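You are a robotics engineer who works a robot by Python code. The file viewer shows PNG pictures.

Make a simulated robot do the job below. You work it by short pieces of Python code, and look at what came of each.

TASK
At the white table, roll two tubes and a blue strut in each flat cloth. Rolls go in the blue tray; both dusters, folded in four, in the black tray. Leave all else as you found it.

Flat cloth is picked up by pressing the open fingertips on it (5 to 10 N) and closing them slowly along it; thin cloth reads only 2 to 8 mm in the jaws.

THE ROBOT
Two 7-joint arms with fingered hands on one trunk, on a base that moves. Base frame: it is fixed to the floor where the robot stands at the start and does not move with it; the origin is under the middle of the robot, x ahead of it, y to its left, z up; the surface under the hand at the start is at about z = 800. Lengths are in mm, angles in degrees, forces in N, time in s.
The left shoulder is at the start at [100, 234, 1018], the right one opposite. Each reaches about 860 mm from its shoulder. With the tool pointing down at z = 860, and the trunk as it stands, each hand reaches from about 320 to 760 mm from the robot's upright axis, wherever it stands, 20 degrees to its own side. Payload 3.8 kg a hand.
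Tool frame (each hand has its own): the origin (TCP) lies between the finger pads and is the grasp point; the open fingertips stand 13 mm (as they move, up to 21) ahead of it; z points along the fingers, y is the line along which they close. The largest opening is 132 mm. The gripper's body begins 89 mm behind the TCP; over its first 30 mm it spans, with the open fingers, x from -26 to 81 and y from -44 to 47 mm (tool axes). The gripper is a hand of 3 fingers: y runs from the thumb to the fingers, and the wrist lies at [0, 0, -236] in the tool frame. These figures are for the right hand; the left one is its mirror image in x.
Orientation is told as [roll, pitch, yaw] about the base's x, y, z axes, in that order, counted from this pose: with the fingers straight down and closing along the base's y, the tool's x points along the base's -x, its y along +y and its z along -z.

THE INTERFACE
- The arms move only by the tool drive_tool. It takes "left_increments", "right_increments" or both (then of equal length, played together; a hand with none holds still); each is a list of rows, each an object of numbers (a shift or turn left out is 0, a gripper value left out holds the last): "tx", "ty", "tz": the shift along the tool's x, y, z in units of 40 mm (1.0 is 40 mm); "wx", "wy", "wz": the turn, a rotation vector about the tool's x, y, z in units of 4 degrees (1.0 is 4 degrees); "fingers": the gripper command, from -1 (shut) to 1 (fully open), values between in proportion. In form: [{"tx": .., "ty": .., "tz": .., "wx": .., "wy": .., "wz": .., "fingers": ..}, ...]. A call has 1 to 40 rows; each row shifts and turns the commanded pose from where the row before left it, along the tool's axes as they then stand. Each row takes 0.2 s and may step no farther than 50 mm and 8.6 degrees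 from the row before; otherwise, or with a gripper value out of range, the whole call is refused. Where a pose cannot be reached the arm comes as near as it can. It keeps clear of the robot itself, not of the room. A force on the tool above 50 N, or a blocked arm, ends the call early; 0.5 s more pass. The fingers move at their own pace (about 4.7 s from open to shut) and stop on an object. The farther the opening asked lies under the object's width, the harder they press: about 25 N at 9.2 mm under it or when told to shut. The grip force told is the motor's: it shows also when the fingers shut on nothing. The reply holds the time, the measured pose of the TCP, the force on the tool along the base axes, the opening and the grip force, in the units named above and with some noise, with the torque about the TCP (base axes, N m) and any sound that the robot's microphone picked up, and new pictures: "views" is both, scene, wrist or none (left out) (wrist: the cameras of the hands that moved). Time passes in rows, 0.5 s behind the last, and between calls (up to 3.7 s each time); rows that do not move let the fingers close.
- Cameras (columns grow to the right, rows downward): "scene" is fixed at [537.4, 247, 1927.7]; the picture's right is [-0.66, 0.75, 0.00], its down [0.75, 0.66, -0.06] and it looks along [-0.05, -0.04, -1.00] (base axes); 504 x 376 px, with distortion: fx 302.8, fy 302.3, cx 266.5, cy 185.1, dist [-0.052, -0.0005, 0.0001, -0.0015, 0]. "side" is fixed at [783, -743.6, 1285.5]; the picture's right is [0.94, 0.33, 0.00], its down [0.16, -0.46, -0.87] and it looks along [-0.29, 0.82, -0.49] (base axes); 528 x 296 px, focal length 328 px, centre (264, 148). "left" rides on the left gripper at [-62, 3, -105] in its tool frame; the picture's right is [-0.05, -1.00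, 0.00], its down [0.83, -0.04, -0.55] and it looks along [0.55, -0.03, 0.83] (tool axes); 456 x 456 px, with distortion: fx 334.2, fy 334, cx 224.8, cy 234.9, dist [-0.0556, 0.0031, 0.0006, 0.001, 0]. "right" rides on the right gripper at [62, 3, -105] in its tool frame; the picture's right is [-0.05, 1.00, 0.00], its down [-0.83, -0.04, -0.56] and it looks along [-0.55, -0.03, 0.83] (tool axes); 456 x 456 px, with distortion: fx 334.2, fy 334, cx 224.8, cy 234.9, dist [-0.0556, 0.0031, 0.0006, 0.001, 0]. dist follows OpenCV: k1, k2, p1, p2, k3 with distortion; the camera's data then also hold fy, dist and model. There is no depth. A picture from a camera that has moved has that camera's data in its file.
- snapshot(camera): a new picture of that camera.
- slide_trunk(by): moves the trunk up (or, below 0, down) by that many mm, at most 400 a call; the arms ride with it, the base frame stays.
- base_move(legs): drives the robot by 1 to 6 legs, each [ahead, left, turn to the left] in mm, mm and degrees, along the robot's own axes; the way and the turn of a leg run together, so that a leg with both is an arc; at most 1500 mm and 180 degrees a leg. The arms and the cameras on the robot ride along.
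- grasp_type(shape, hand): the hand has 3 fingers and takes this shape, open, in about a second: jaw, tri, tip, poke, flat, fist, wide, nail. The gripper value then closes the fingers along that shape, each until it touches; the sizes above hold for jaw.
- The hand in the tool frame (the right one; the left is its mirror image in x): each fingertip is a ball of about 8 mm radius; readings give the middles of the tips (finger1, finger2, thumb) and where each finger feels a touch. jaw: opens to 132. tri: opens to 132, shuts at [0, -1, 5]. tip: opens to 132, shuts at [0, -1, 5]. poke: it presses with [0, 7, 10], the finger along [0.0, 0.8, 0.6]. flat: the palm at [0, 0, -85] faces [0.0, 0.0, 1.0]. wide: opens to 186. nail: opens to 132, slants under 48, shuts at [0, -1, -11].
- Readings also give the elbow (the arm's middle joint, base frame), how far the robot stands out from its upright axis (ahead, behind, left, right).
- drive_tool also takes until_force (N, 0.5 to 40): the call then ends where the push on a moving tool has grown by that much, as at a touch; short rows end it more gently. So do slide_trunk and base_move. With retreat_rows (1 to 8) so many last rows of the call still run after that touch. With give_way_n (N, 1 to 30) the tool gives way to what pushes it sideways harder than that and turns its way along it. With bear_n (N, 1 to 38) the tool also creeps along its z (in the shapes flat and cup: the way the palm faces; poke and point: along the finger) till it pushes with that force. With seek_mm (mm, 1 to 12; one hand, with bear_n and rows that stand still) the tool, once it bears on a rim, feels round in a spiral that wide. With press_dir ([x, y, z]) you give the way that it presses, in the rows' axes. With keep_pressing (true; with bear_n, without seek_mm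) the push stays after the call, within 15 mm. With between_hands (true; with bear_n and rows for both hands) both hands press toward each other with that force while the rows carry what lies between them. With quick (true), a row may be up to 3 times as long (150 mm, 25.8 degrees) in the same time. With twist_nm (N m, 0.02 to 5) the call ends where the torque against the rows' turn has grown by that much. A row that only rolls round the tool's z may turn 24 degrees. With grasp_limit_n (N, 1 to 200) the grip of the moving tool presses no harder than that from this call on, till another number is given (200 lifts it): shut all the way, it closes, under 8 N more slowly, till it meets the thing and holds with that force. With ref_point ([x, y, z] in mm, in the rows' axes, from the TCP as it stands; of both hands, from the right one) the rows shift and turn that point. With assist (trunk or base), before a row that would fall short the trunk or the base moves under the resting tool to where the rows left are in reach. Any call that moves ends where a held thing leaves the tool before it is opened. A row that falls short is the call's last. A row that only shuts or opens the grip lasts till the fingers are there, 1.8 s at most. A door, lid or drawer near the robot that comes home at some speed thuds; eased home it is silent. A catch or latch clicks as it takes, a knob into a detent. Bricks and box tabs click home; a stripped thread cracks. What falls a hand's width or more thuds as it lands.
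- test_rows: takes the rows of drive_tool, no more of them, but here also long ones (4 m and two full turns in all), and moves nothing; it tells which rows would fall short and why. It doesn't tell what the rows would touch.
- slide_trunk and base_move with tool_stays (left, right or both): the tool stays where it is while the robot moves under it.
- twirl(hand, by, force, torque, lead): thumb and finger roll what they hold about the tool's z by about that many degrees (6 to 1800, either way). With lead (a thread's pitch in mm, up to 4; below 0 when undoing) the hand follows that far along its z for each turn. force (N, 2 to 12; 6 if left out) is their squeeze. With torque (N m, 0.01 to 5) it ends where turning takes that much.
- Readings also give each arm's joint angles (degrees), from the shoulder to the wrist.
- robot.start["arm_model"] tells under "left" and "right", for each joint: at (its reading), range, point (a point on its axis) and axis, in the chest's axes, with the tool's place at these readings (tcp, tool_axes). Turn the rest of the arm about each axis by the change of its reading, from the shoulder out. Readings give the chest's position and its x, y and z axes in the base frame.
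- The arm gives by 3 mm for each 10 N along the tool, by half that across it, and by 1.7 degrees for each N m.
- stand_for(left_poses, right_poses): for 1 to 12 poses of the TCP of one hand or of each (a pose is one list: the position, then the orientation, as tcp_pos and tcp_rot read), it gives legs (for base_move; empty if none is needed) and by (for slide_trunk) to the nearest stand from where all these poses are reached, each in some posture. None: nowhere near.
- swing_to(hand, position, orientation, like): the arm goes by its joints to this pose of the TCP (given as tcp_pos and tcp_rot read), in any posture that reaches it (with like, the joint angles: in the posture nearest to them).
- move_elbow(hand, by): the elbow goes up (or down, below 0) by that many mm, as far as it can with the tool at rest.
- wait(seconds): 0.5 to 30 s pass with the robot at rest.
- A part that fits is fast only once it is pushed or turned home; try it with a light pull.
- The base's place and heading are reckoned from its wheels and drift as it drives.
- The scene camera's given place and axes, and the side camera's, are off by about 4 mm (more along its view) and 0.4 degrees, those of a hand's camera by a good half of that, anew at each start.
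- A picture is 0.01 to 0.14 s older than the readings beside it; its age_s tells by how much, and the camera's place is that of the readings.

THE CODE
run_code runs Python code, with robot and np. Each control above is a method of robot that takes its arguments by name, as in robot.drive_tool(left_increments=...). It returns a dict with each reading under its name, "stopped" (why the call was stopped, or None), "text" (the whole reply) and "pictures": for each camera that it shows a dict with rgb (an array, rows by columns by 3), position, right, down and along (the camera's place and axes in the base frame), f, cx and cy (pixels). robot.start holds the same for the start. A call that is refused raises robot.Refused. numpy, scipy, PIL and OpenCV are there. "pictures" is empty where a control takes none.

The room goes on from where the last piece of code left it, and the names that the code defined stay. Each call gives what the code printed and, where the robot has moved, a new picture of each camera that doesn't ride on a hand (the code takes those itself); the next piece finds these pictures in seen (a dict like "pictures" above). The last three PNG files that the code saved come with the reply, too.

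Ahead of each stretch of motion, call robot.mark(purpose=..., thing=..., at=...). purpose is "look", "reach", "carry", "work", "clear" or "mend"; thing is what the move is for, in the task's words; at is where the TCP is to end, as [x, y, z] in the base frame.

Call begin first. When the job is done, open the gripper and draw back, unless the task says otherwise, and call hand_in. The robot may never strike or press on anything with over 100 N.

Request:
begin()

```text
The code runs in /workdir/runs/start0.
time_s: 0.0
left_tcp_pos: [499.7, 345.5, 902.4]
left_tcp_rot: [0.1, 0.3, -0.4]
left_wrist_force: [0.0, 0.0, 0.0]
left_wrist_torque: [0.0, 0.0, 0.0]
left_width: 131.9
left_gripper_force: 0.1
left_shape: jaw
left_fingertips: [[-12.6, 73.8, 4.8], [11.7, 75.2, 5.5], [0.4, -75.1, 4.1]]
left_joint angles: [115.9, 92.6, -68.8, 103.0, -75.3, 97.7, -51.2]
left_elbow: [255.0, 509.1, 1093.1]
right_tcp_pos: [368.9, -31.0, 949.3]
right_tcp_rot: [0.1, -0.2, 0.2]
right_wrist_force: [0.0, 0.0, 0.0]
right_wrist_torque: [0.0, 0.0, 0.0]
right_width: 131.9
right_gripper_force: 0.1
right_shape: jaw
right_fingertips: [[11.7, 74.4, 4.9], [-12.1, 73.8, 5.1], [-0.3, -75.4, 3.4]]
right_joint angles: [134.6, 51.6, -64.9, 117.7, 114.7, -97.9, 9.5]
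right_elbow: [390.9, -325.0, 1133.1]
trunk travel left (down, up): [-314.0, 168.0]
robot x, y, heading: [-1.1, 0.3, -0.4]
stands out: [590.0, 290.0, 580.0, 380.0]
chest position: [52.6, -0.1, 1014.7]
chest axes: [[0.8512, 0.0, -0.5249], [0.0, 1.0, 0.0], [0.5249, 0.0, 0.8512]]
at 0 s; pictures: scene, side
```

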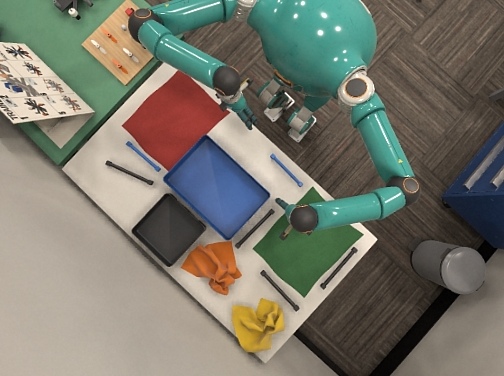

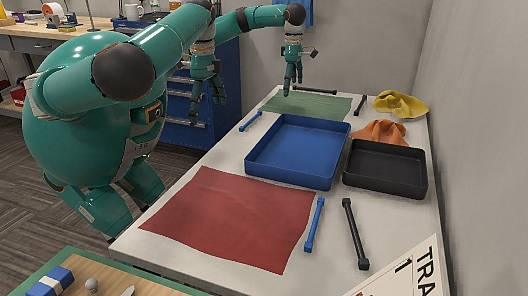

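```python
import numpy as np, cv2
from PIL import Image
print(robot.start.keys())
P=robot.start['pictures']
for k,v in P.items():
    print(k,{a:b for a,b in v.items() if a!='rgb'}, v['rgb'].shape)
    Image.fromarray(v['rgb']).resize((v['rgb'].shape[1]*3,v['rgb'].shape[0]*3),Image.LANCZOS).save(f'{k}0.png')
print(robot.start['arm_model'])
print([m for m in dir(robot) if not m.startswith('_')])
```

```text
dict_keys(['stopped', 'text', 'time_s', 'left_tcp_pos', 'left_tcp_rot', 'left_wrist_force', 'left_wrist_torque', 'left_width', 'left_gripper_force', 'left_shape', 'left_fingertips', 'left_joint angles', 'left_elbow', 'right_tcp_pos', 'right_tcp_rot', 'right_wrist_force', 'right_wrist_torque', 'right_width', 'right_gripper_force', 'right_shape', 'right_fingertips', 'right_joint angles', 'right_elbow', 'trunk travel left (down, up)', 'robot x, y, heading', 'stands out', 'chest position', 'chest axes', 'pictures', 'arm_model'])
scene {'position': array([ 537.4,  247. , 1927.7]), 'right': array([-0.6605,  0.7509,  0.    ]), 'down': array([ 0.7495,  0.6592, -0.0606]), 'along': array([-0.0455, -0.04  , -0.9982]), 'f': 302.8, 'cx': 266.5, 'cy': 185.1, 'fy': 302.3, 'dist': array([-0.052 , -0.0005,  0.0001, -0.0015,  0.    ]), 'model': 'radial', 'age_s': 0.039} (376, 504, 3)
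right {'position': array([ 306.1,  -28.7, 1052.6]), 'right': array([ 5.040e-02,  9.987e-01, -7.000e-04]), 'down': array([ 0.8288, -0.0414,  0.558 ]), 'along': array([ 0.5573, -0.0287, -0.8298]), 'f': 334.2, 'cx': 224.8, 'cy': 234.9, 'fy': 334.0, 'dist': array([-0.0556,  0.0031,  0.0006,  0.001 ,  0.    ]), 'model': 'radial', 'age_s': 0.028} (456, 456, 3)
left {'position': array([ 562.5,  348.2, 1006. ]), 'right': array([ 4.290e-02, -9.991e-01, -3.000e-04]), 'down': array([-0.8283, -0.0357,  0.5592]), 'along': array([-0.5587, -0.0237, -0.829 ]), 'f': 334.2, 'cx': 224.8, 'cy': 234.9, 'fy': 334.0, 'dist': array([-0.0556,  0.0031,  0.0006,  0.001 ,  0.    ]), 'model': 'radial', 'age_s': 0.026} (456, 456, 3)
side {'position': array([ 783. , -743.6, 1285.5]), 'right': array([0.943 , 0.3328, 0.    ]), 'down': array([ 0.1629, -0.4615, -0.8721]), 'along': array([-0.2902,  0.8224, -0.4893]), 'f': 328.1, 'cx': 264.0, 'cy': 148.0, 'age_s': 0.061} (296, 528, 3)
{'left': {'at': [115.94, 92.58, -68.84, 103.03, -75.31, 97.72, -51.18], 'range': [[-66.0, 170.0], [-23.0, 147.0], [-147.0, 147.0], [2.0, 144.0], [-164.0, 164.0], [-115.0, 115.0], [-172.0, 172.0]], 'point': [[20.0, 173.9, 0.0], [38.3, 234.2, 28.0], [60.3, 320.5, 65.9], [130.8, 508.8, 172.5], [197.5, 471.9, 236.8], [316.0, 345.0, 340.7], [344.6, 345.1, 293.7]], 'axis': [[0.0, -0.9553, -0.2955], [-0.4375, -0.2657, 0.8591], [-0.2268, -0.8919, -0.3914], [0.722, 0.1157, -0.6821], [-0.5857, 0.6271, -0.5135], [0.5394, 0.7744, 0.3306], [-0.5209, -0.0016, 0.8536]], 'slides': [False, False, False, False, False, False, False], 'tcp': [439.1, 345.4, 138.9], 'tool_axes': [[-0.8536, 0.0075, -0.5208], [0.0055, 1.0, 0.0053], [0.5209, 0.0016, -0.8536]]}, 'right': {'at': [134.64, 51.62, -64.93, 117.67, 114.66, -97.86, 9.47], 'range': [[-66.0, 170.0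], [-23.0, 147.0], [-147.0, 147.0], [2.0, 144.0], [-164.0, 164.0], [-115.0, 115.0], [-172.0, 172.0]], 'point': [[20.0, -173.9, 0.0], [34.5, -232.7, 33.2], [91.3, -268.3, 102.9], [225.7, -324.7, 277.7], [221.7, -228.9, 305.0], [178.5, -31.2, 310.9], [207.5, -31.2, 264.2]], 'axis': [[0.0, -0.9553, 0.2955], [0.7026, -0.2103, -0.6798], [0.587, -0.3688, 0.7207], [-0.8069, -0.1932, 0.5582], [-0.2135, 0.9765, 0.0293], [0.8372, 0.1675, 0.5206], [0.5279, 0.0009, -0.8493]], 'slides': [False, False, False, False, False, False, False], 'tcp': [303.2, -31.0, 110.2], 'tool_axes': [[-0.8493, -0.003, -0.5279], [-0.0031, 1.0, -0.0008], [0.5279, 0.0009, -0.8493]]}}
['Refused', 'start']
at 0 s; pictures: right0.png, left0.png, side0.png
```

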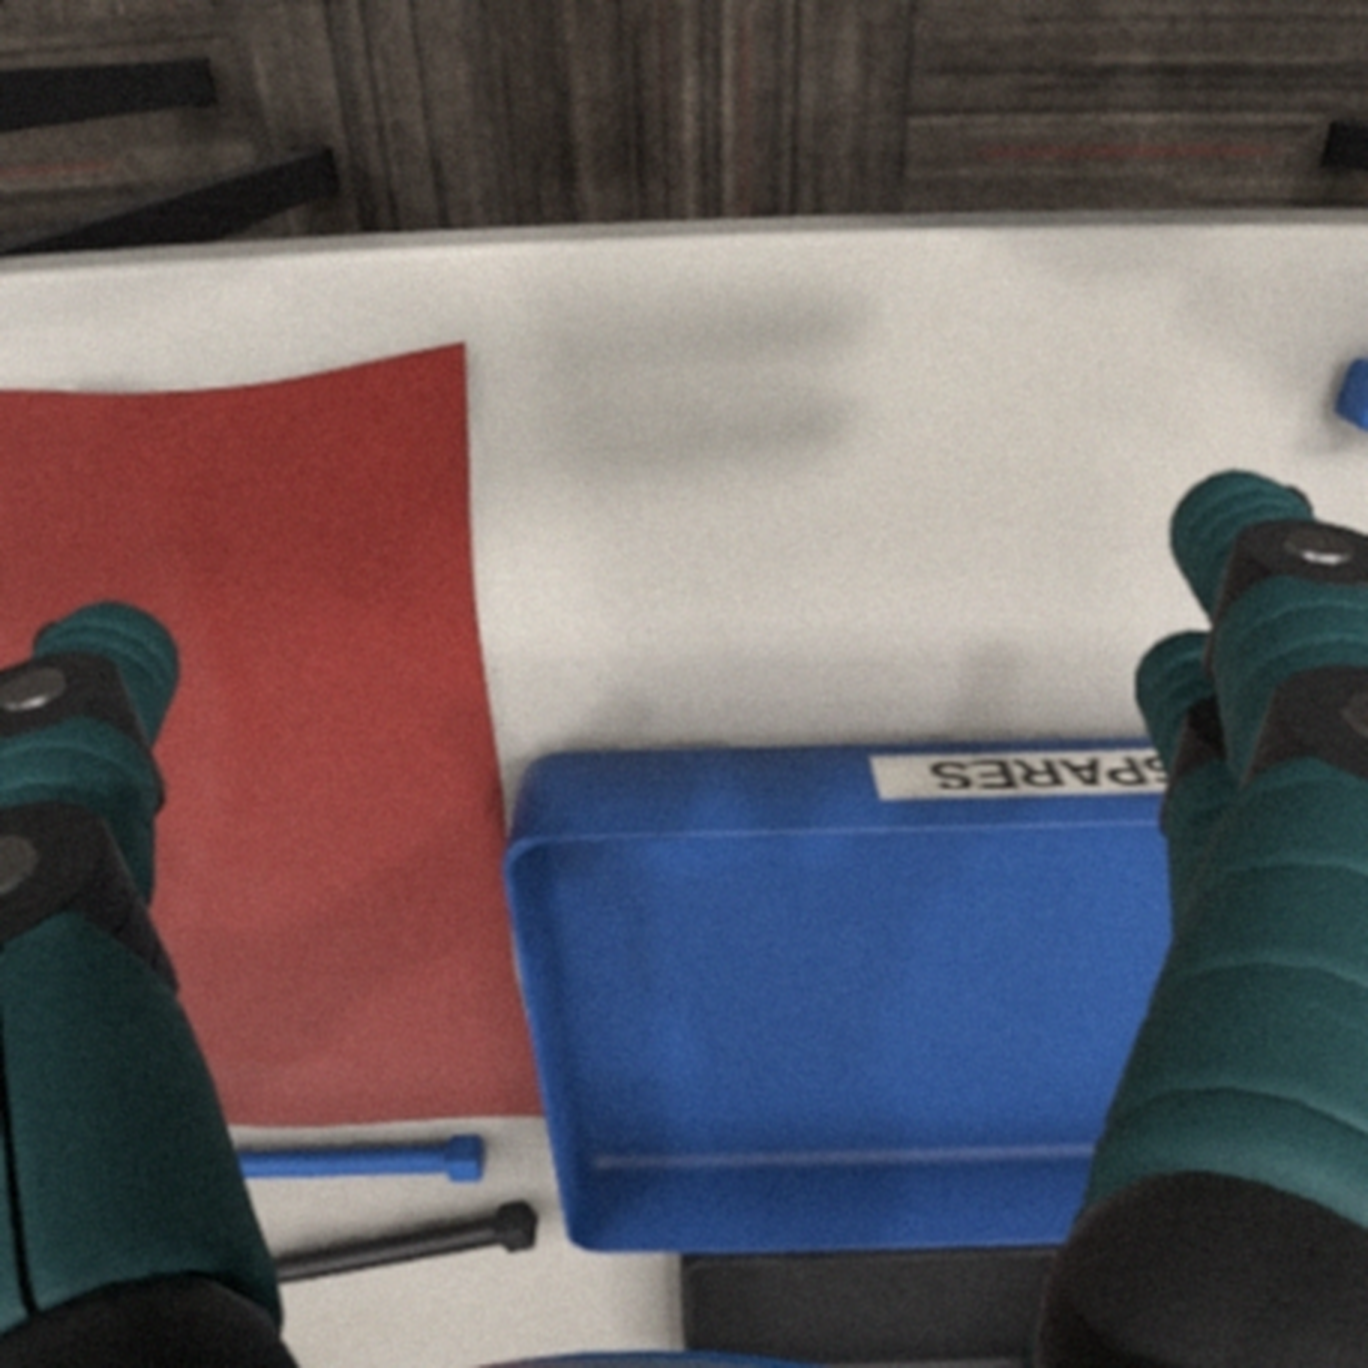

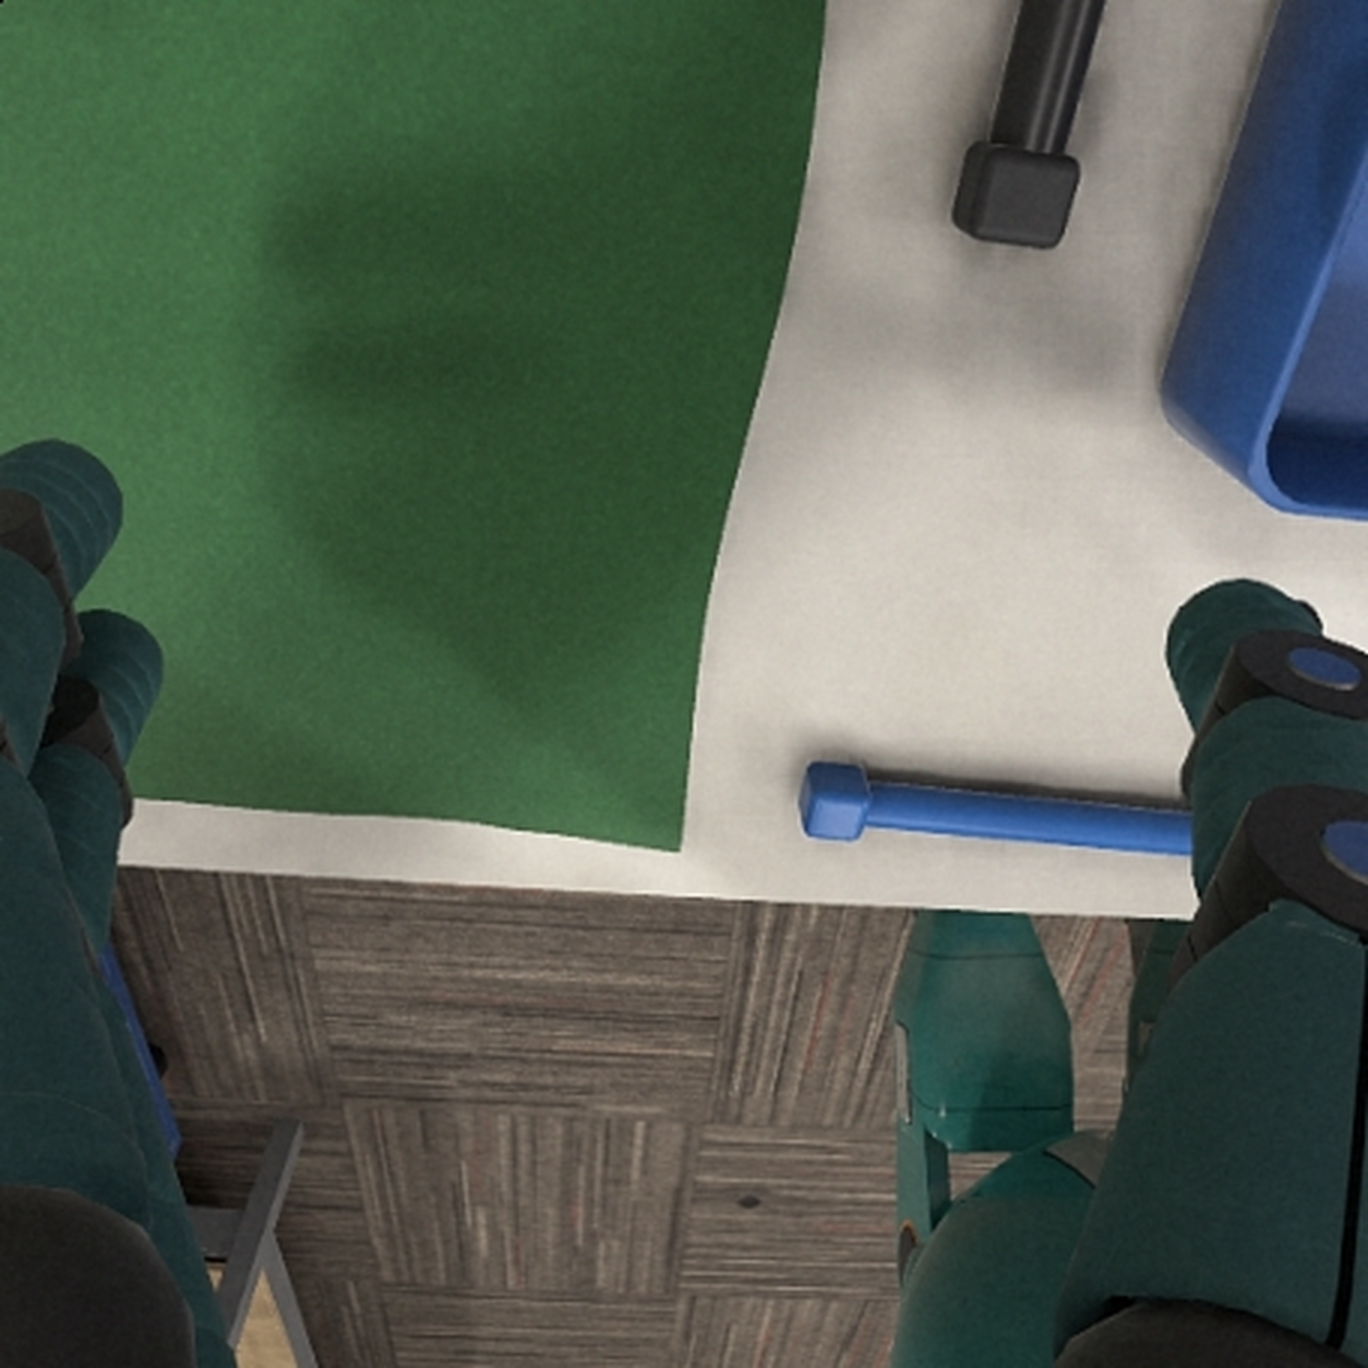

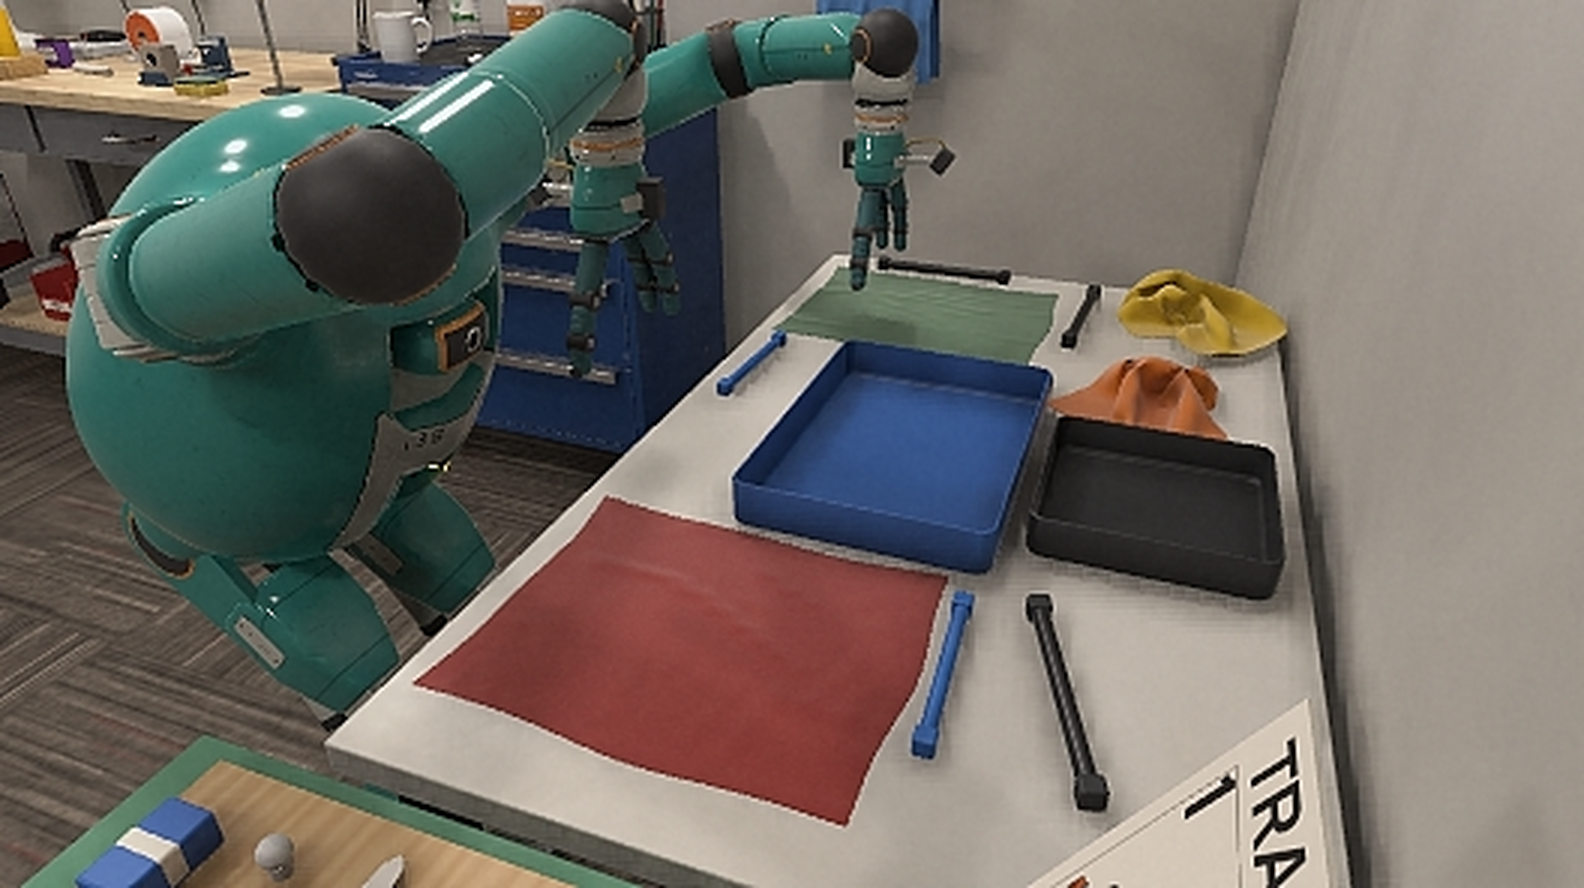

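```python
from scipy.spatial.transform import Rotation as Rot
from PIL import ImageDraw
def proj(c,pts):
    pts=np.asarray(pts,float); d=pts-c['position']
    x=d@c['right']; y=d@c['down']; z=d@c['along']
    z=np.where(z<1e-3,1e-3,z)
    x=x/z;y=y/z
    if c.get('dist') is not None:
        k1,k2,p1,p2,k3=c['dist']; r2=np.minimum(x*x+y*y,3); rr=1+k1*r2+k2*r2*r2+k3*r2**3
        x,y=x*rr+2*p1*x*y+p2*(r2+2*x*x), y*rr+p1*(r2+2*y*y)+2*p2*x*y
    return np.stack([c['f']*x+c['cx'],c.get('fy',c['f'])*y+c['cy']],-1)
def ray(c,u,v):
    K=np.array([[c['f'],0,c['cx']],[0,c.get('fy',c['f']),c['cy']],[0,0,1]])
    d=c.get('dist'); d=np.zeros(5) if d is None else np.array(d,float)
    x,y=cv2.undistortPoints(np.array([[[u,v]]],float),K,d)[0,0]
    r=x*c['right']+y*c['down']+c['along']; return r/np.linalg.norm(r)
def hit(c,u,v,z=800):
    r=ray(c,u,v); return c['position']+r*(z-c['position'][2])/r[2]
def tri(*obs):
    A=np.zeros((3,3));b=np.zeros(3)
    for c,u,v in obs:
        r=ray(c,u,v);M=np.eye(3)-np.outer(r,r);A+=M;b+=M@c['position']
    p=np.linalg.solve(A,b)
    return p,[np.linalg.norm(np.cross(ray(c,u,v),p-c['position'])) for c,u,v in obs]
def top(c,name,x0=250,x1=1000,y0=-550,y1=750,z=800,s=1.2,grid=50):
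    # picture: up=+x, left=+y
    xs=x1-np.arange(int((x1-x0)*s))/s; ys=y1-np.arange(int((y1-y0)*s))/s
    X,Y=np.meshgrid(xs,ys,indexing='ij')
    uv=proj(c,np.stack([X,Y,np.full_like(X,z)],-1)).astype(np.float32)
    im=cv2.remap(c['rgb'],uv[...,0],uv[...,1],cv2.INTER_CUBIC)
    I=Image.fromarray(im);D=ImageDraw.Draw(I,'RGBA')
    if grid:
        for x in range(int(np.ceil(x0/grid))*grid,int(x1),grid):
            D.line([(0,(x1-x)*s),(I.width,(x1-x)*s)],fill=(0,255,255,60));D.text((2,(x1-x)*s),str(x),fill=(255,0,255))
        for y in range(int(np.ceil(y0/grid))*grid,int(y1),grid):
            D.line([((y1-y)*s,0),((y1-y)*s,I.height)],fill=(0,255,255,60));D.text(((y1-y)*s+2,2),str(y),fill=(255,0,255))
    if name: I.save(name)
    return im
def big(c,name,k=3,box=None):
    I=Image.fromarray(c['rgb'])
    if box: I=I.crop(box)
    I.resize((I.width*k,I.height*k),Image.LANCZOS).save(name)
def snap(cam,n=1):
    r=robot.snapshot(camera=cam)['pictures'][cam]
    if n>1:
        a=r['rgb'].astype(float)
        for i in range(n-1): a+=robot.snapshot(camera=cam)['pictures'][cam]['rgb']
        r=dict(r);r['rgb']=(a/n).round().astype(np.uint8)
    return r
S0=snap('scene',4)
top(S0,'top.png')
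big(S0,'scene.png')
top(P['side'],'tops.png')
```

```text
at 0 s; pictures: top.png, scene.png, tops.png
```

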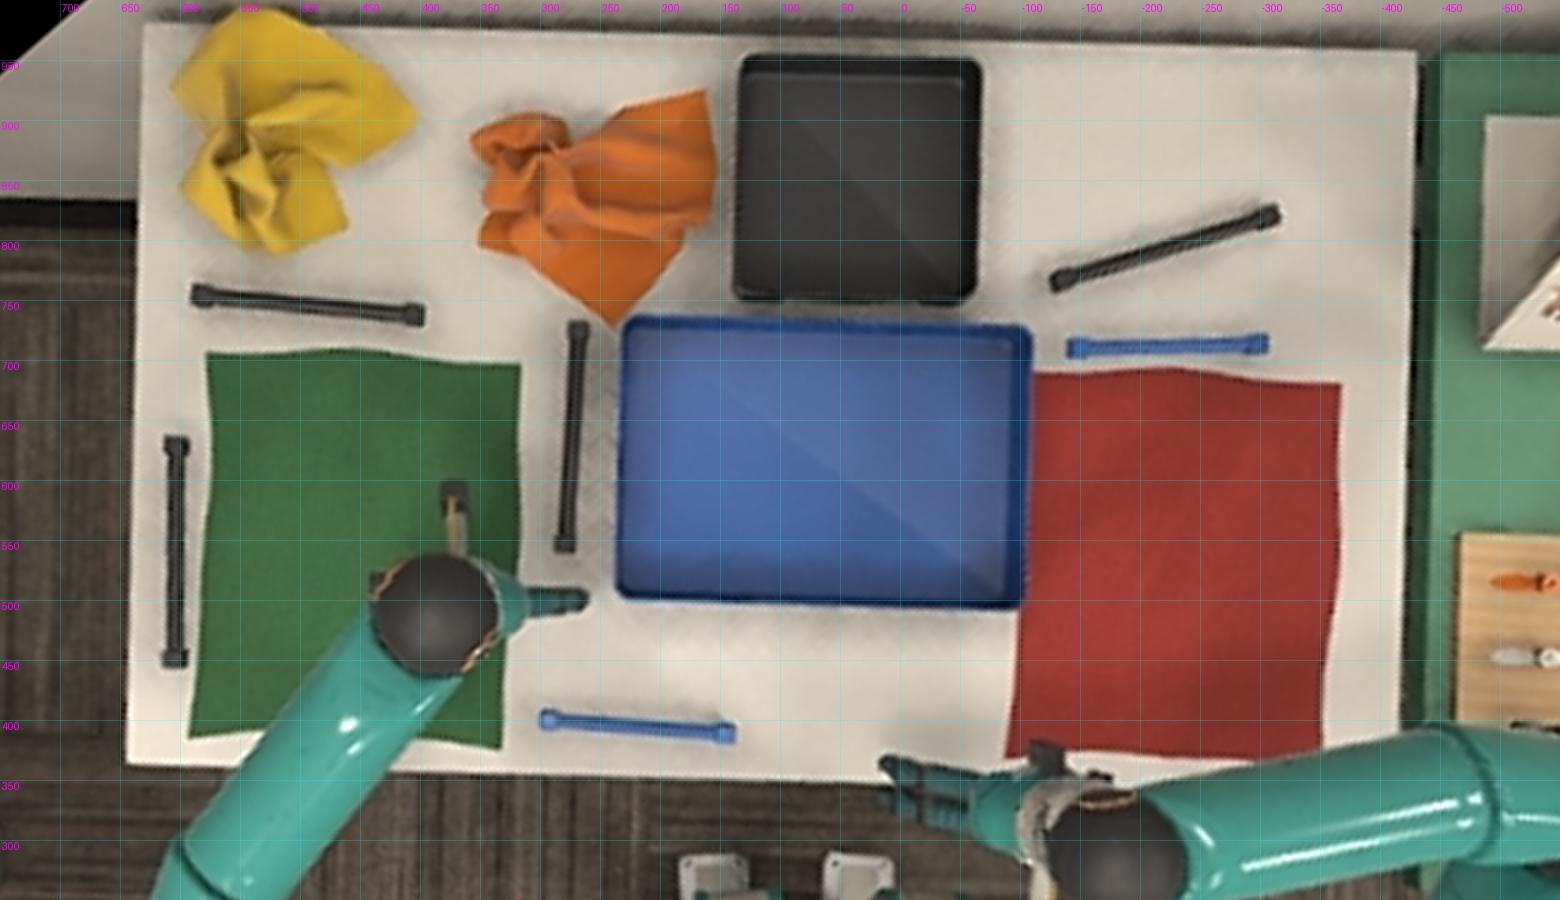

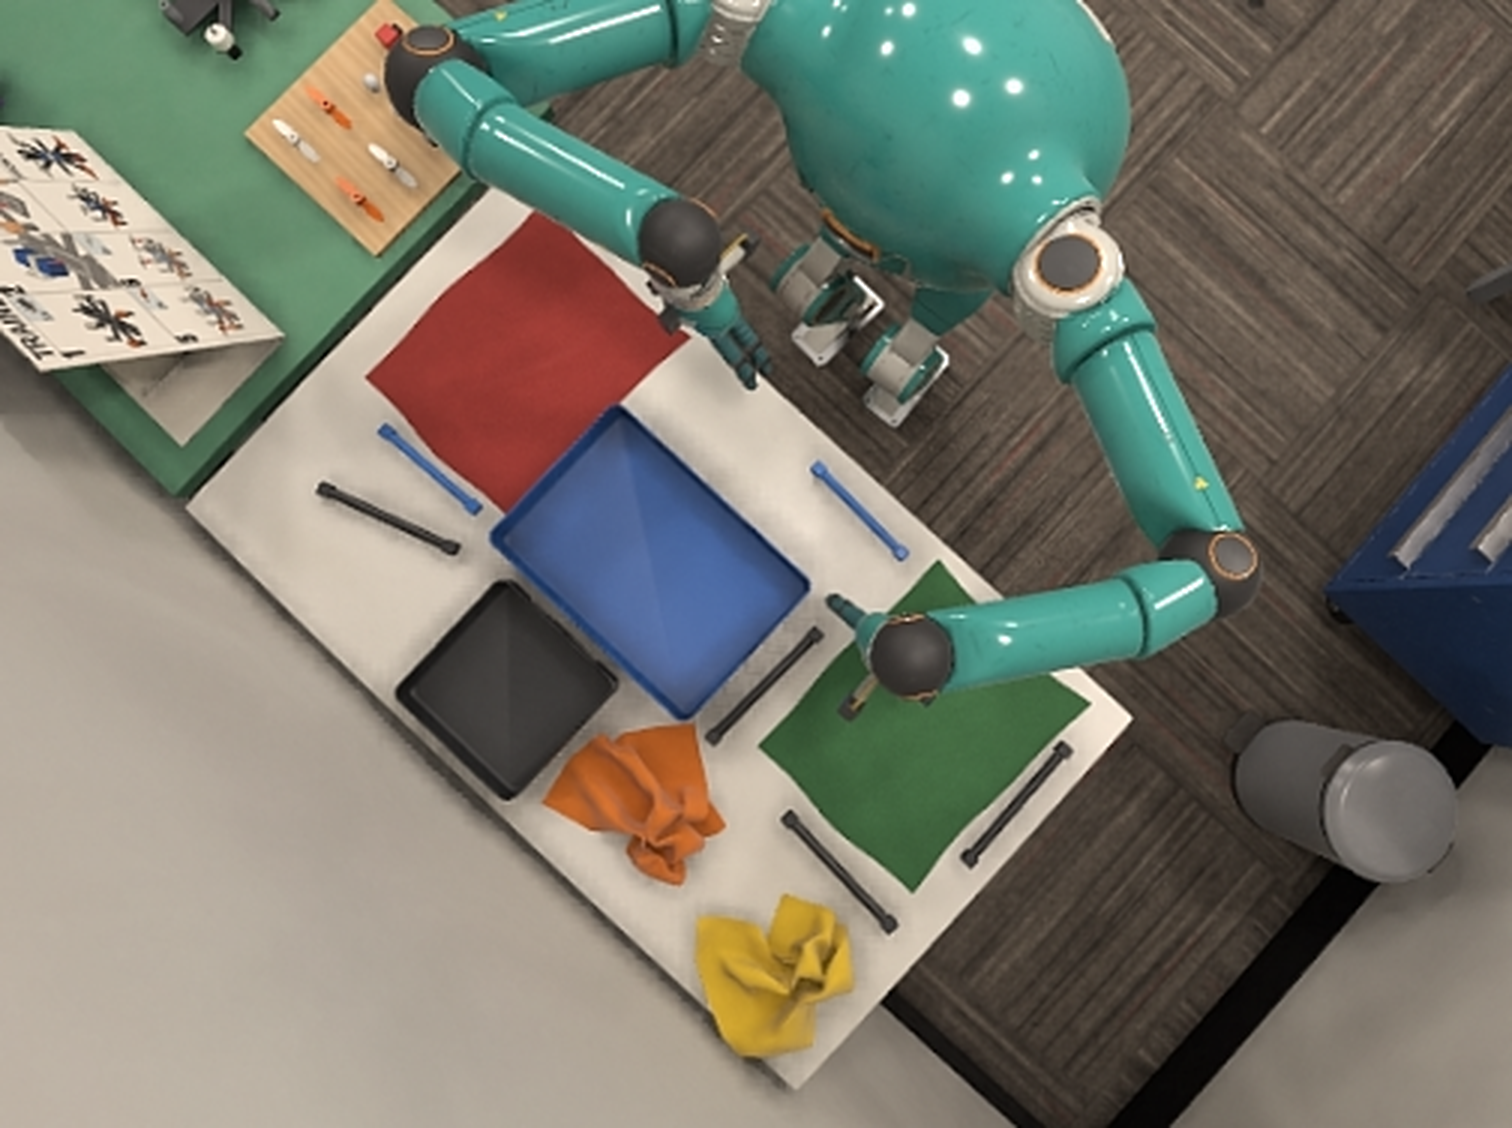

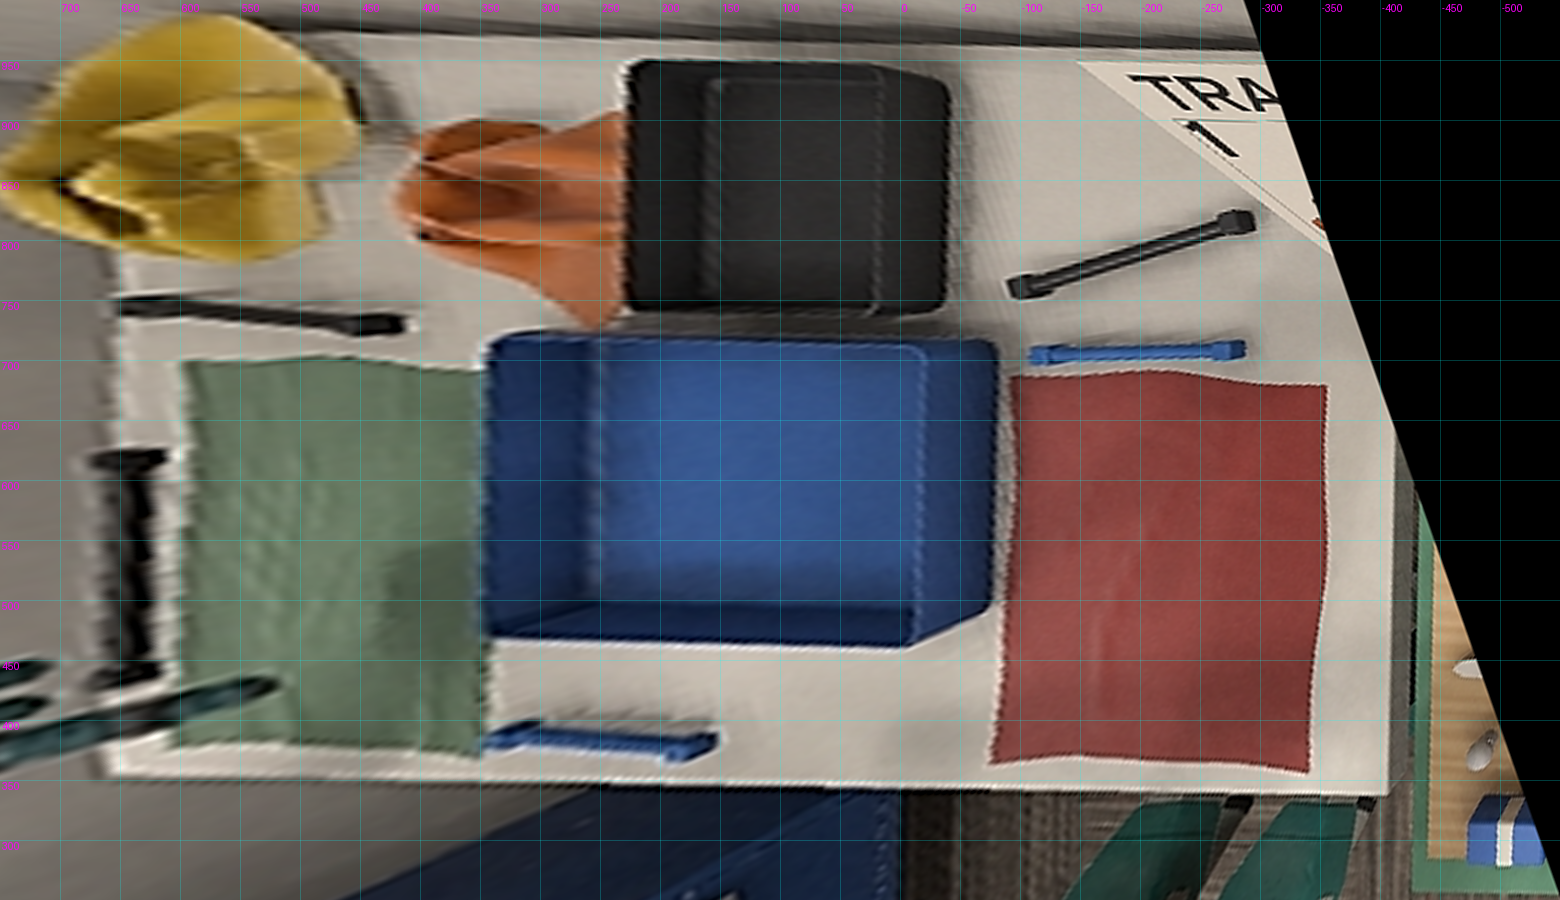

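```python
L0,R0c,SD=P['left'],P['right'],P['side']
def f3(u,v): return ((u+.5)/3-.5,(v+.5)/3-.5)
print('green near right',tri((L0,*f3(681,852)),(S0,*f3(940,561))), hit(L0,*f3(681,852)),hit(S0,*f3(940,561)))
print('red near left',tri((R0c,*f3(465,343)),(S0,*f3(688,338)),(SD,*f3(607,496))), hit(R0c,*f3(465,343)),hit(S0,*f3(688,338)),hit(SD,*f3(607,496)))
print('red far right',tri((S0,*f3(366,377)),(SD,*f3(847,827))))
print('strut cap L',tri((L0,*f3(835,808)),(S0,*f3(901,552))))
print('tube cap L',tri((L0,*f3(1022,198)),(S0,*f3(815,635))))
print('tray rim near right',tri((R0c,*f3(515,850)),(S0,*f3(617,407)),(SD,*f3(737,479))))
print('black rim',tri((S0,*f3(398,693)),(SD,*f3(1278,560))))
print('bin',hit(S0,*f3(1390,810),300),hit(S0,*f3(1270,770),0))
print('cab base',hit(S0,*f3(1335,600),50))
print('foot',hit(S0,*f3(895,420),0),hit(S0,*f3(820,360),0))
print('knee',tri((S0,*f3(880,375)),(SD,*f3(480,560))))
print('card',tri((S0,*f3(42,368)),(SD,*f3(1308,700))))
for z in(800,):
  print(robot.stand_for(right_poses=[[793,-220,815,0,0,105],[712,-222,815,0,0,90],[390,-295,815,0,0,90],[670,-295,815,0,0,90]],left_poses=[[390,-155,815,0,0,90],[670,-155,815,0,0,90]]))
  print(robot.stand_for(right_poses=[[793,-220,815,0,0,105]]))
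  print(robot.stand_for(left_poses=[[900,420,815,0,0,0]]))
  print(robot.stand_for(left_poses=[[637,275,815,0,0,0],[490,-225,815,0,0,90]]))
  print(robot.stand_for(left_poses=[[637,275,815,0,0,0],[490,-225,815,0,0,-90]]))
```

```text
green near right (array([375.39010415, 337.44295516, 799.87574557]), [np.float64(1.2748181668186458), np.float64(1.2748181668185357)]) [375.18173886 338.69448885 800.        ] [375.63099236 336.17125994 800.        ]
red near left (array([369.0388955 , -84.35340929, 804.53077232]), [np.float64(4.630825307111961), np.float64(4.221277334556335), np.float64(1.8966582250311235)]) [365.53204549 -83.81418279 800.        ] [371.67806227 -88.34215483 800.        ] [365.20036309 -75.41894891 800.        ]
red far right (array([ 680.08343495, -361.41856956,  806.8246495 ]), [np.float64(1.6209883891044983), np.float64(1.6209883891043564)])
strut cap L (array([398.31159206, 295.84771337, 804.72757957]), [np.float64(4.082601695359303), np.float64(4.08260169535923)])
tube cap L (array([544.4035141 , 280.89025264, 798.61897315]), [np.float64(3.294337736696362), np.float64(3.2943377366964026)])
tray rim near right (array([496.60564838, -81.86857517, 845.30900485]), [np.float64(4.2947337602607725), np.float64(2.0309084794731094), np.float64(3.407341483709348)])
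black rim (array([927.81064376, -48.96932459, 845.34757813]), [np.float64(0.7222749252986376), np.float64(0.7222749252984679)])
bin [ 101.89296507 1293.2707786   300.        ] [1.30392636e+02 1.22602193e+03 2.27373675e-13]
cab base [-223.86841892 1079.80019077   50.        ]
foot [ 94.45027647 128.17863907   0.        ] [102.13985271 -79.50492833   0.        ]
knee (array([140.94284755,  74.44159112, 563.87083788]), [np.float64(50.313608916231175), np.float64(50.313608916231146)])
card (array([ 856.39536467, -479.55478372, 1069.96865381]), [np.float64(0.5227298975810667), np.float64(0.5227298975808893)])
{'stopped': None, 'text': 'legs: [[300.0, 150.0, 0.0], [0.0, 0.0, -30.0]]\nby: 100.0', 'legs': [[300.0, 150.0, 0.0], [0.0, 0.0, -30.0]], 'by': 100.0, 'pictures': {}}
{'stopped': None, 'text': 'legs: [[150.0, 0.0, 0.0], [0.0, 0.0, 15.0]]\nby: 0.0', 'legs': [[150.0, 0.0, 0.0], [0.0, 0.0, 15.0]], 'by': 0.0, 'pictures': {}}
{'stopped': None, 'text': 'legs: [[300.0, 75.0, 0.0], [0.0, 0.0, -15.0]]\nby: 100.0', 'legs': [[300.0, 75.0, 0.0], [0.0, 0.0, -15.0]], 'by': 100.0, 'pictures': {}}
{'stopped': None, 'text': 'legs: [[75.0, 0.0, 0.0], [0.0, 0.0, -15.0]]\nby: 0.0', 'legs': [[75.0, 0.0, 0.0], [0.0, 0.0, -15.0]], 'by': 0.0, 'pictures': {}}
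{'stopped': None, 'text': 'legs: [[75.0, 0.0, 0.0], [0.0, 0.0, -15.0]]\nby: 0.0', 'legs': [[75.0, 0.0, 0.0], [0.0, 0.0, -15.0]], 'by': 0.0, 'pictures': {}}
at 0 s; pictures: scene, side
```

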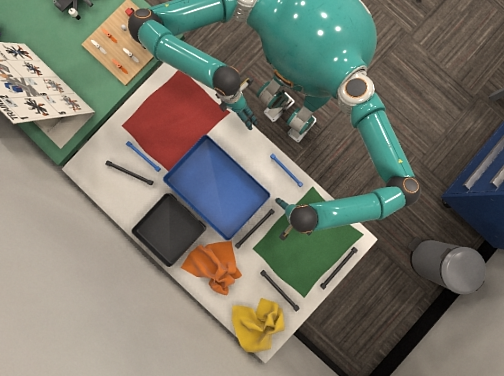

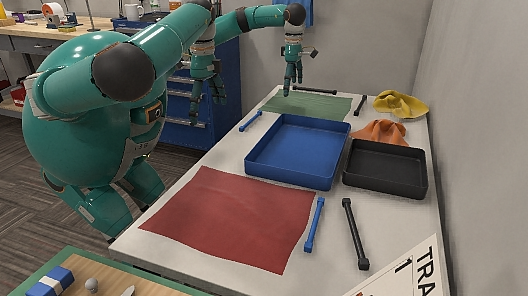

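```python
SD=snap('side',4)
big(SD,'a.png',6,(10,20,200,260))
big(S0,'b.png',8,(230,0,390,160))
AM=robot.start['arm_model']
R0=np.array([[-1,0,0],[0,1,0],[0,0,-1.]])
def RM(rpy): return Rot.from_euler('xyz',rpy,degrees=True).as_matrix()@R0
def RPY(R): return Rot.from_matrix(R@R0.T).as_euler('xyz',degrees=True)
def fk(h,q):
    m=AM[h]; T=np.eye(4); pts=[];axs=[]
    for i in range(7):
        a=np.array(m['axis'][i]);a=a/np.linalg.norm(a);p=np.array(m['point'][i])
        pts.append(T[:3,:3]@p+T[:3,3]);axs.append(T[:3,:3]@a)
        Ri=Rot.from_rotvec(a*np.radians(q[i]-m['at'][i])).as_matrix()
        Ti=np.eye(4);Ti[:3,:3]=Ri;Ti[:3,3]=p-Ri@p;T=T@Ti
    return T[:3,:3]@np.array(m['tcp'])+T[:3,3],T[:3,:3]@np.array(m['tool_axes']).T,np.array(pts),np.array(axs)
st=robot.start
C=np.array(st['chest axes']).T; cp=np.array(st['chest position'])
for h in('left','right'):
    p,R,pts,_=fk(h,AM[h]['at']); print(C@p+cp,RPY(C@R)); print((pts@C.T+cp).round())
    print(np.linalg.norm(np.diff(pts,axis=0),axis=1))
```

```text
[499.27053 345.3     902.44809] [ 0.09136743  0.27003614 -0.4284593 ]
[[  70.  174. 1004.]
 [ 100.  234. 1018.]
 [ 139.  320. 1039.]
 [ 254.  509. 1093.]
 [ 345.  472. 1113.]
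 [ 500.  345. 1139.]
 [ 500.  345. 1084.]]
[ 68.95636301  96.78894565 227.57570169  99.72457069 202.33899772
  55.01790618]
[368.52782 -31.1     949.35256] [ 0.05258468 -0.20352532  0.17346875]
[[  70. -174. 1004.]
 [  99. -233. 1025.]
 [ 184. -268. 1054.]
 [ 390. -325. 1133.]
 [ 401. -229. 1158.]
 [ 368.  -31. 1186.]
 [ 368.  -31. 1131.]]
[ 69.06467983  96.70413642 227.59472753  99.69418238 202.45083354
  54.97172   ]
at 0 s; pictures: a.png, b.png
```

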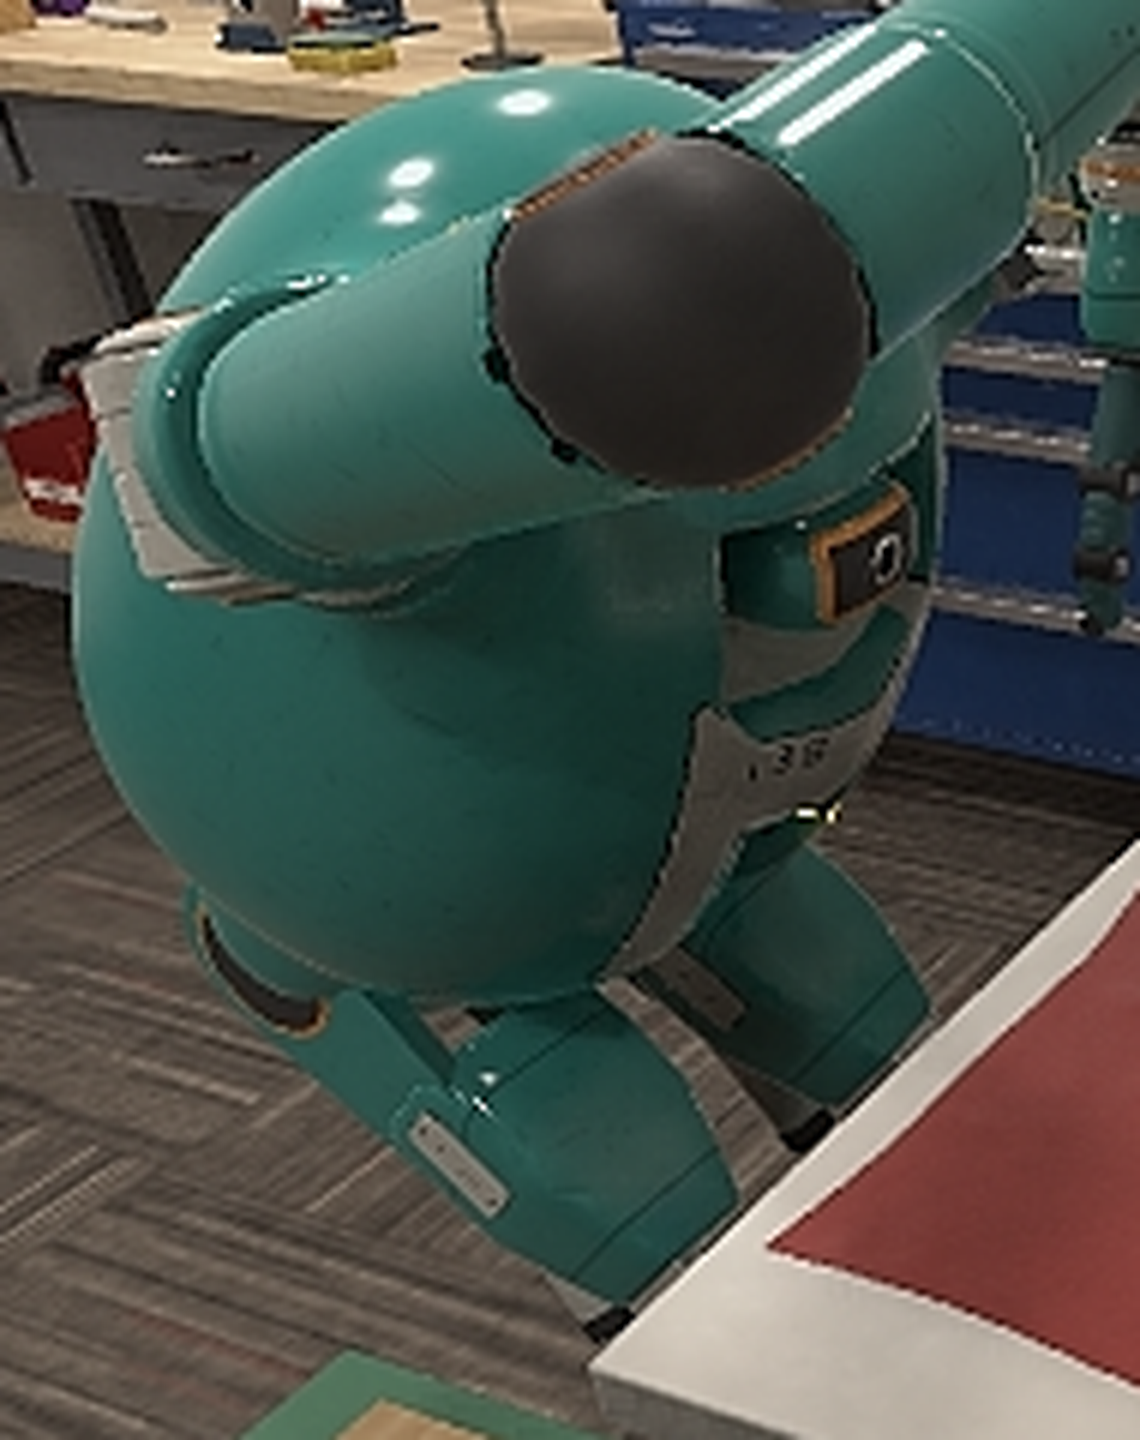

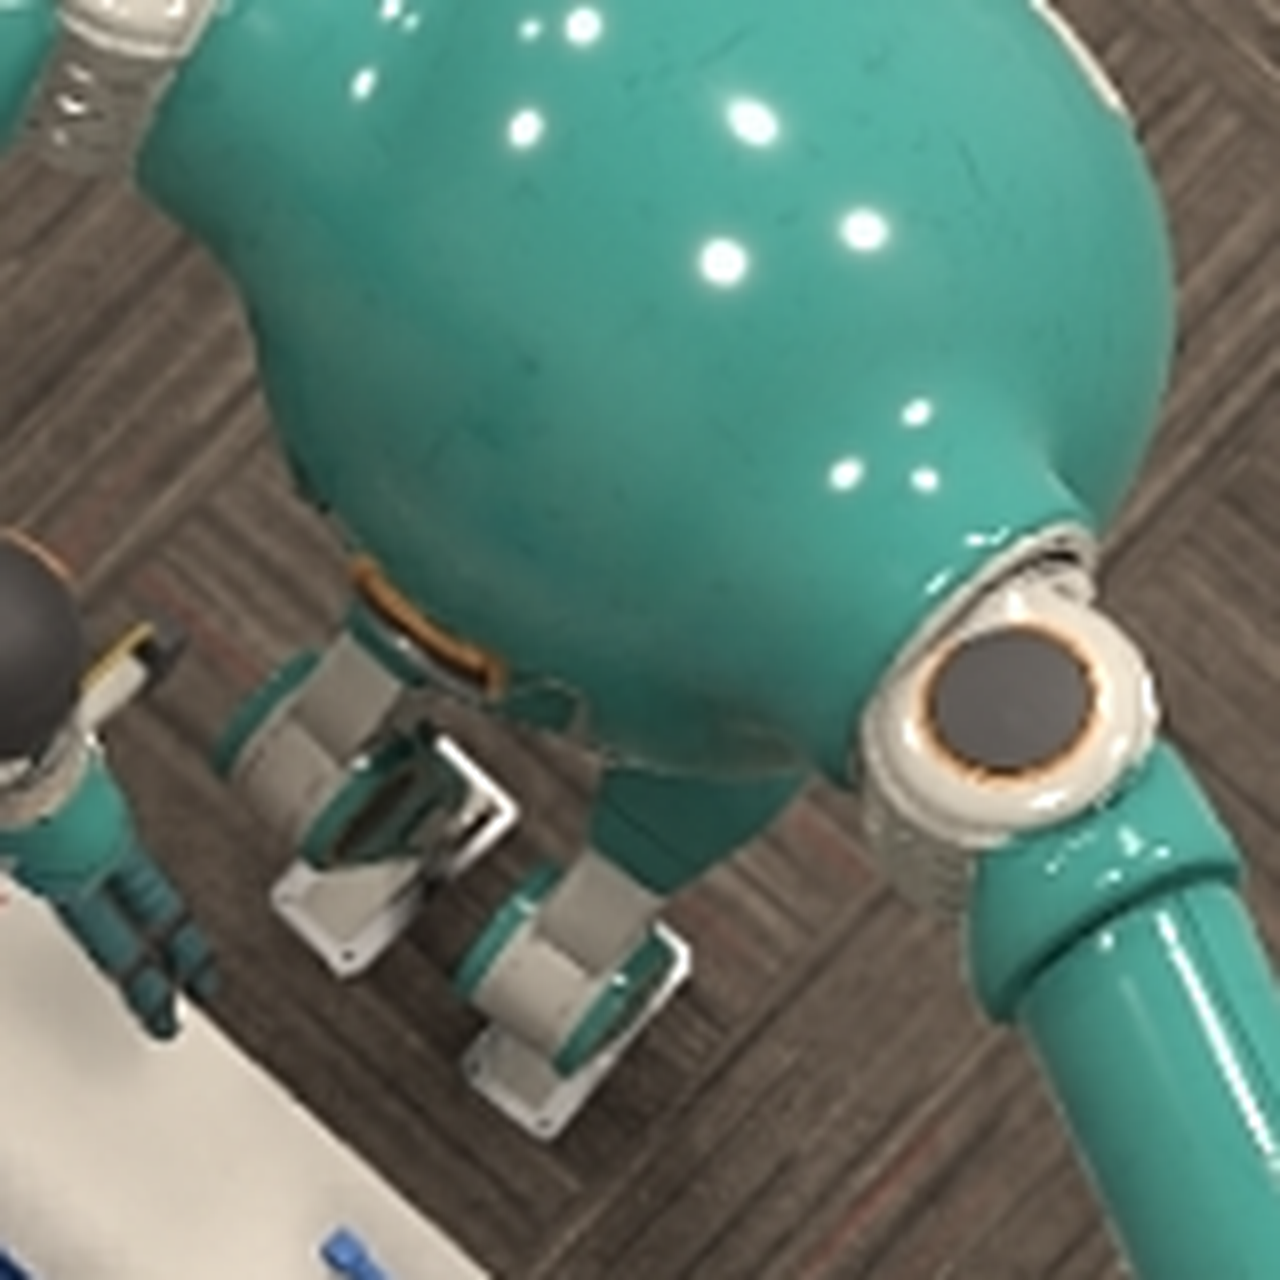

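```python
print('chest cam',tri((SD,156.7,113.3),(S0,282.5,80)))
from scipy.spatial.transform import Slerp
from scipy.interpolate import PchipInterpolator
ST=dict(robot.start)
def upd(r):
    for k,v in r.items():
        if k not in('pictures',): ST[k]=v
    return r
def pose(h): return np.array(ST[h+'_tcp_pos'],float),RM(ST[h+'_tcp_rot'])
def G(w): return float(np.clip(w/66-1,-1,1))
def torows(p,R,poses):
    rows=[]
    for q,Q,w in poses:
        t=R.T@(np.array(q)-p)/40; o=np.degrees(Rot.from_matrix(R.T@Q).as_rotvec())/4
        d=dict(tx=t[0],ty=t[1],tz=t[2],wx=o[0],wy=o[1],wz=o[2]); d={k:round(float(v),5) for k,v in d.items()}
        if w is not None: d['fingers']=G(w)
        rows.append(d); p,R=np.array(q,float),Q
    return rows
def O(yaw=0,lean=0,side=0):
    # lean>0: fingers point forward (+x), wrist toward the robot. side>0: fingers point to +y
    return Rot.from_euler('x',side,degrees=True).as_matrix()@Rot.from_euler('y',-lean,degrees=True).as_matrix()@RM([0,0,yaw])
def test(h,targets,base=(0,0)):
    p,R=pose(h); off=np.array([base[0]-ST['robot x, y, heading'][0],base[1]-ST['robot x, y, heading'][1],0])
    rows=torows(p,R,[(np.array(q)-off,Q,None) for q,Q in targets])
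    return robot.test_rows(**{h+'_increments':rows})['text']
for b in [(60,-150),(100,-150)]:
  for yaw in (90,-90):
    print(b,yaw)
    print(' R tube',test('right',[([600,-300,900],O(yaw)),([790,-215,815],O(yaw+15 ,5))],b))
    print(' R edge',test('right',[([500,-300,900],O(yaw)),([385,-300,815],O(yaw)),([670,-300,815],O(yaw))],b))
```

```text
chest cam (array([176.76055234,   4.40248108, 896.18666847]), [np.float64(1.734583369699695), np.float64(1.7345833696998252)])
(60, -150) 90
 R tube right hand would fall short: row 2 (row 2: joint 7 at its end (1 is at the shoulder); short by 10.0 mm and 1.0 degrees; the last pose is in reach with the trunk moved by -150.0 mm; with assist the robot looks for a place from which the rows are in reach)
right fingertips at the last pose, as now bent (base frame): [[661.0, -96.0, 804.0], [655.0, -73.0, 803.0], [801.0, -46.0, 817.0]]
 R edge every row is in reach
right fingertips at the last pose, as now bent (base frame): [[535.0, -162.0, 810.0], [535.0, -138.0, 810.0], [684.0, -150.0, 811.0]]
(60, -150) -90
 R tube right hand would fall short: row 2 (row 2: the arm is stretched; short by 11.0 mm and 1.0 degrees; the last pose is in reach with the trunk moved by -150.0 mm; with assist the robot looks for a place from which the rows are in reach)
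right fingertips at the last pose, as now bent (base frame): [[797.0, -34.0, 816.0], [804.0, -57.0, 816.0], [657.0, -84.0, 805.0]]
 R edge every row is in reach
right fingertips at the last pose, as now bent (base frame): [[683.0, -138.0, 810.0], [683.0, -162.0, 810.0], [534.0, -150.0, 811.0]]
(100, -150) 90
 R tube every row is in reach
right fingertips at the last pose, as now bent (base frame): [[621.0, -96.0, 804.0], [615.0, -72.0, 804.0], [761.0, -46.0, 817.0]]
 R edge right hand would fall short: row 2 (row 2: joint 4, 6 at its end (1 is at the shoulder); short by 46.0 mm and 0.0 degrees; another posture of the arm reaches the last pose; with assist the robot looks for a place from which the rows are in reach)
right fingertips at the last pose, as now bent (base frame): [[495.0, -162.0, 810.0], [495.0, -138.0, 810.0], [644.0, -150.0, 811.0]]
(100, -150) -90
 R tube every row is in reach
right fingertips at the last pose, as now bent (base frame): [[757.0, -34.0, 816.0], [764.0, -57.0, 817.0], [617.0, -84.0, 805.0]]
 R edge right hand would fall short: row 2 (row 2: joint 4 at its end (1 is at the shoulder); short by 54.0 mm and 0.0 degrees; another posture of the arm reaches the last pose; with assist the robot looks for a place from which the rows are in reach)
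right fingertips at the last pose, as now bent (base frame): [[643.0, -138.0, 810.0], [643.0, -162.0, 810.0], [494.0, -150.0, 811.0]]
at 0 s; pictures: scene, side
```

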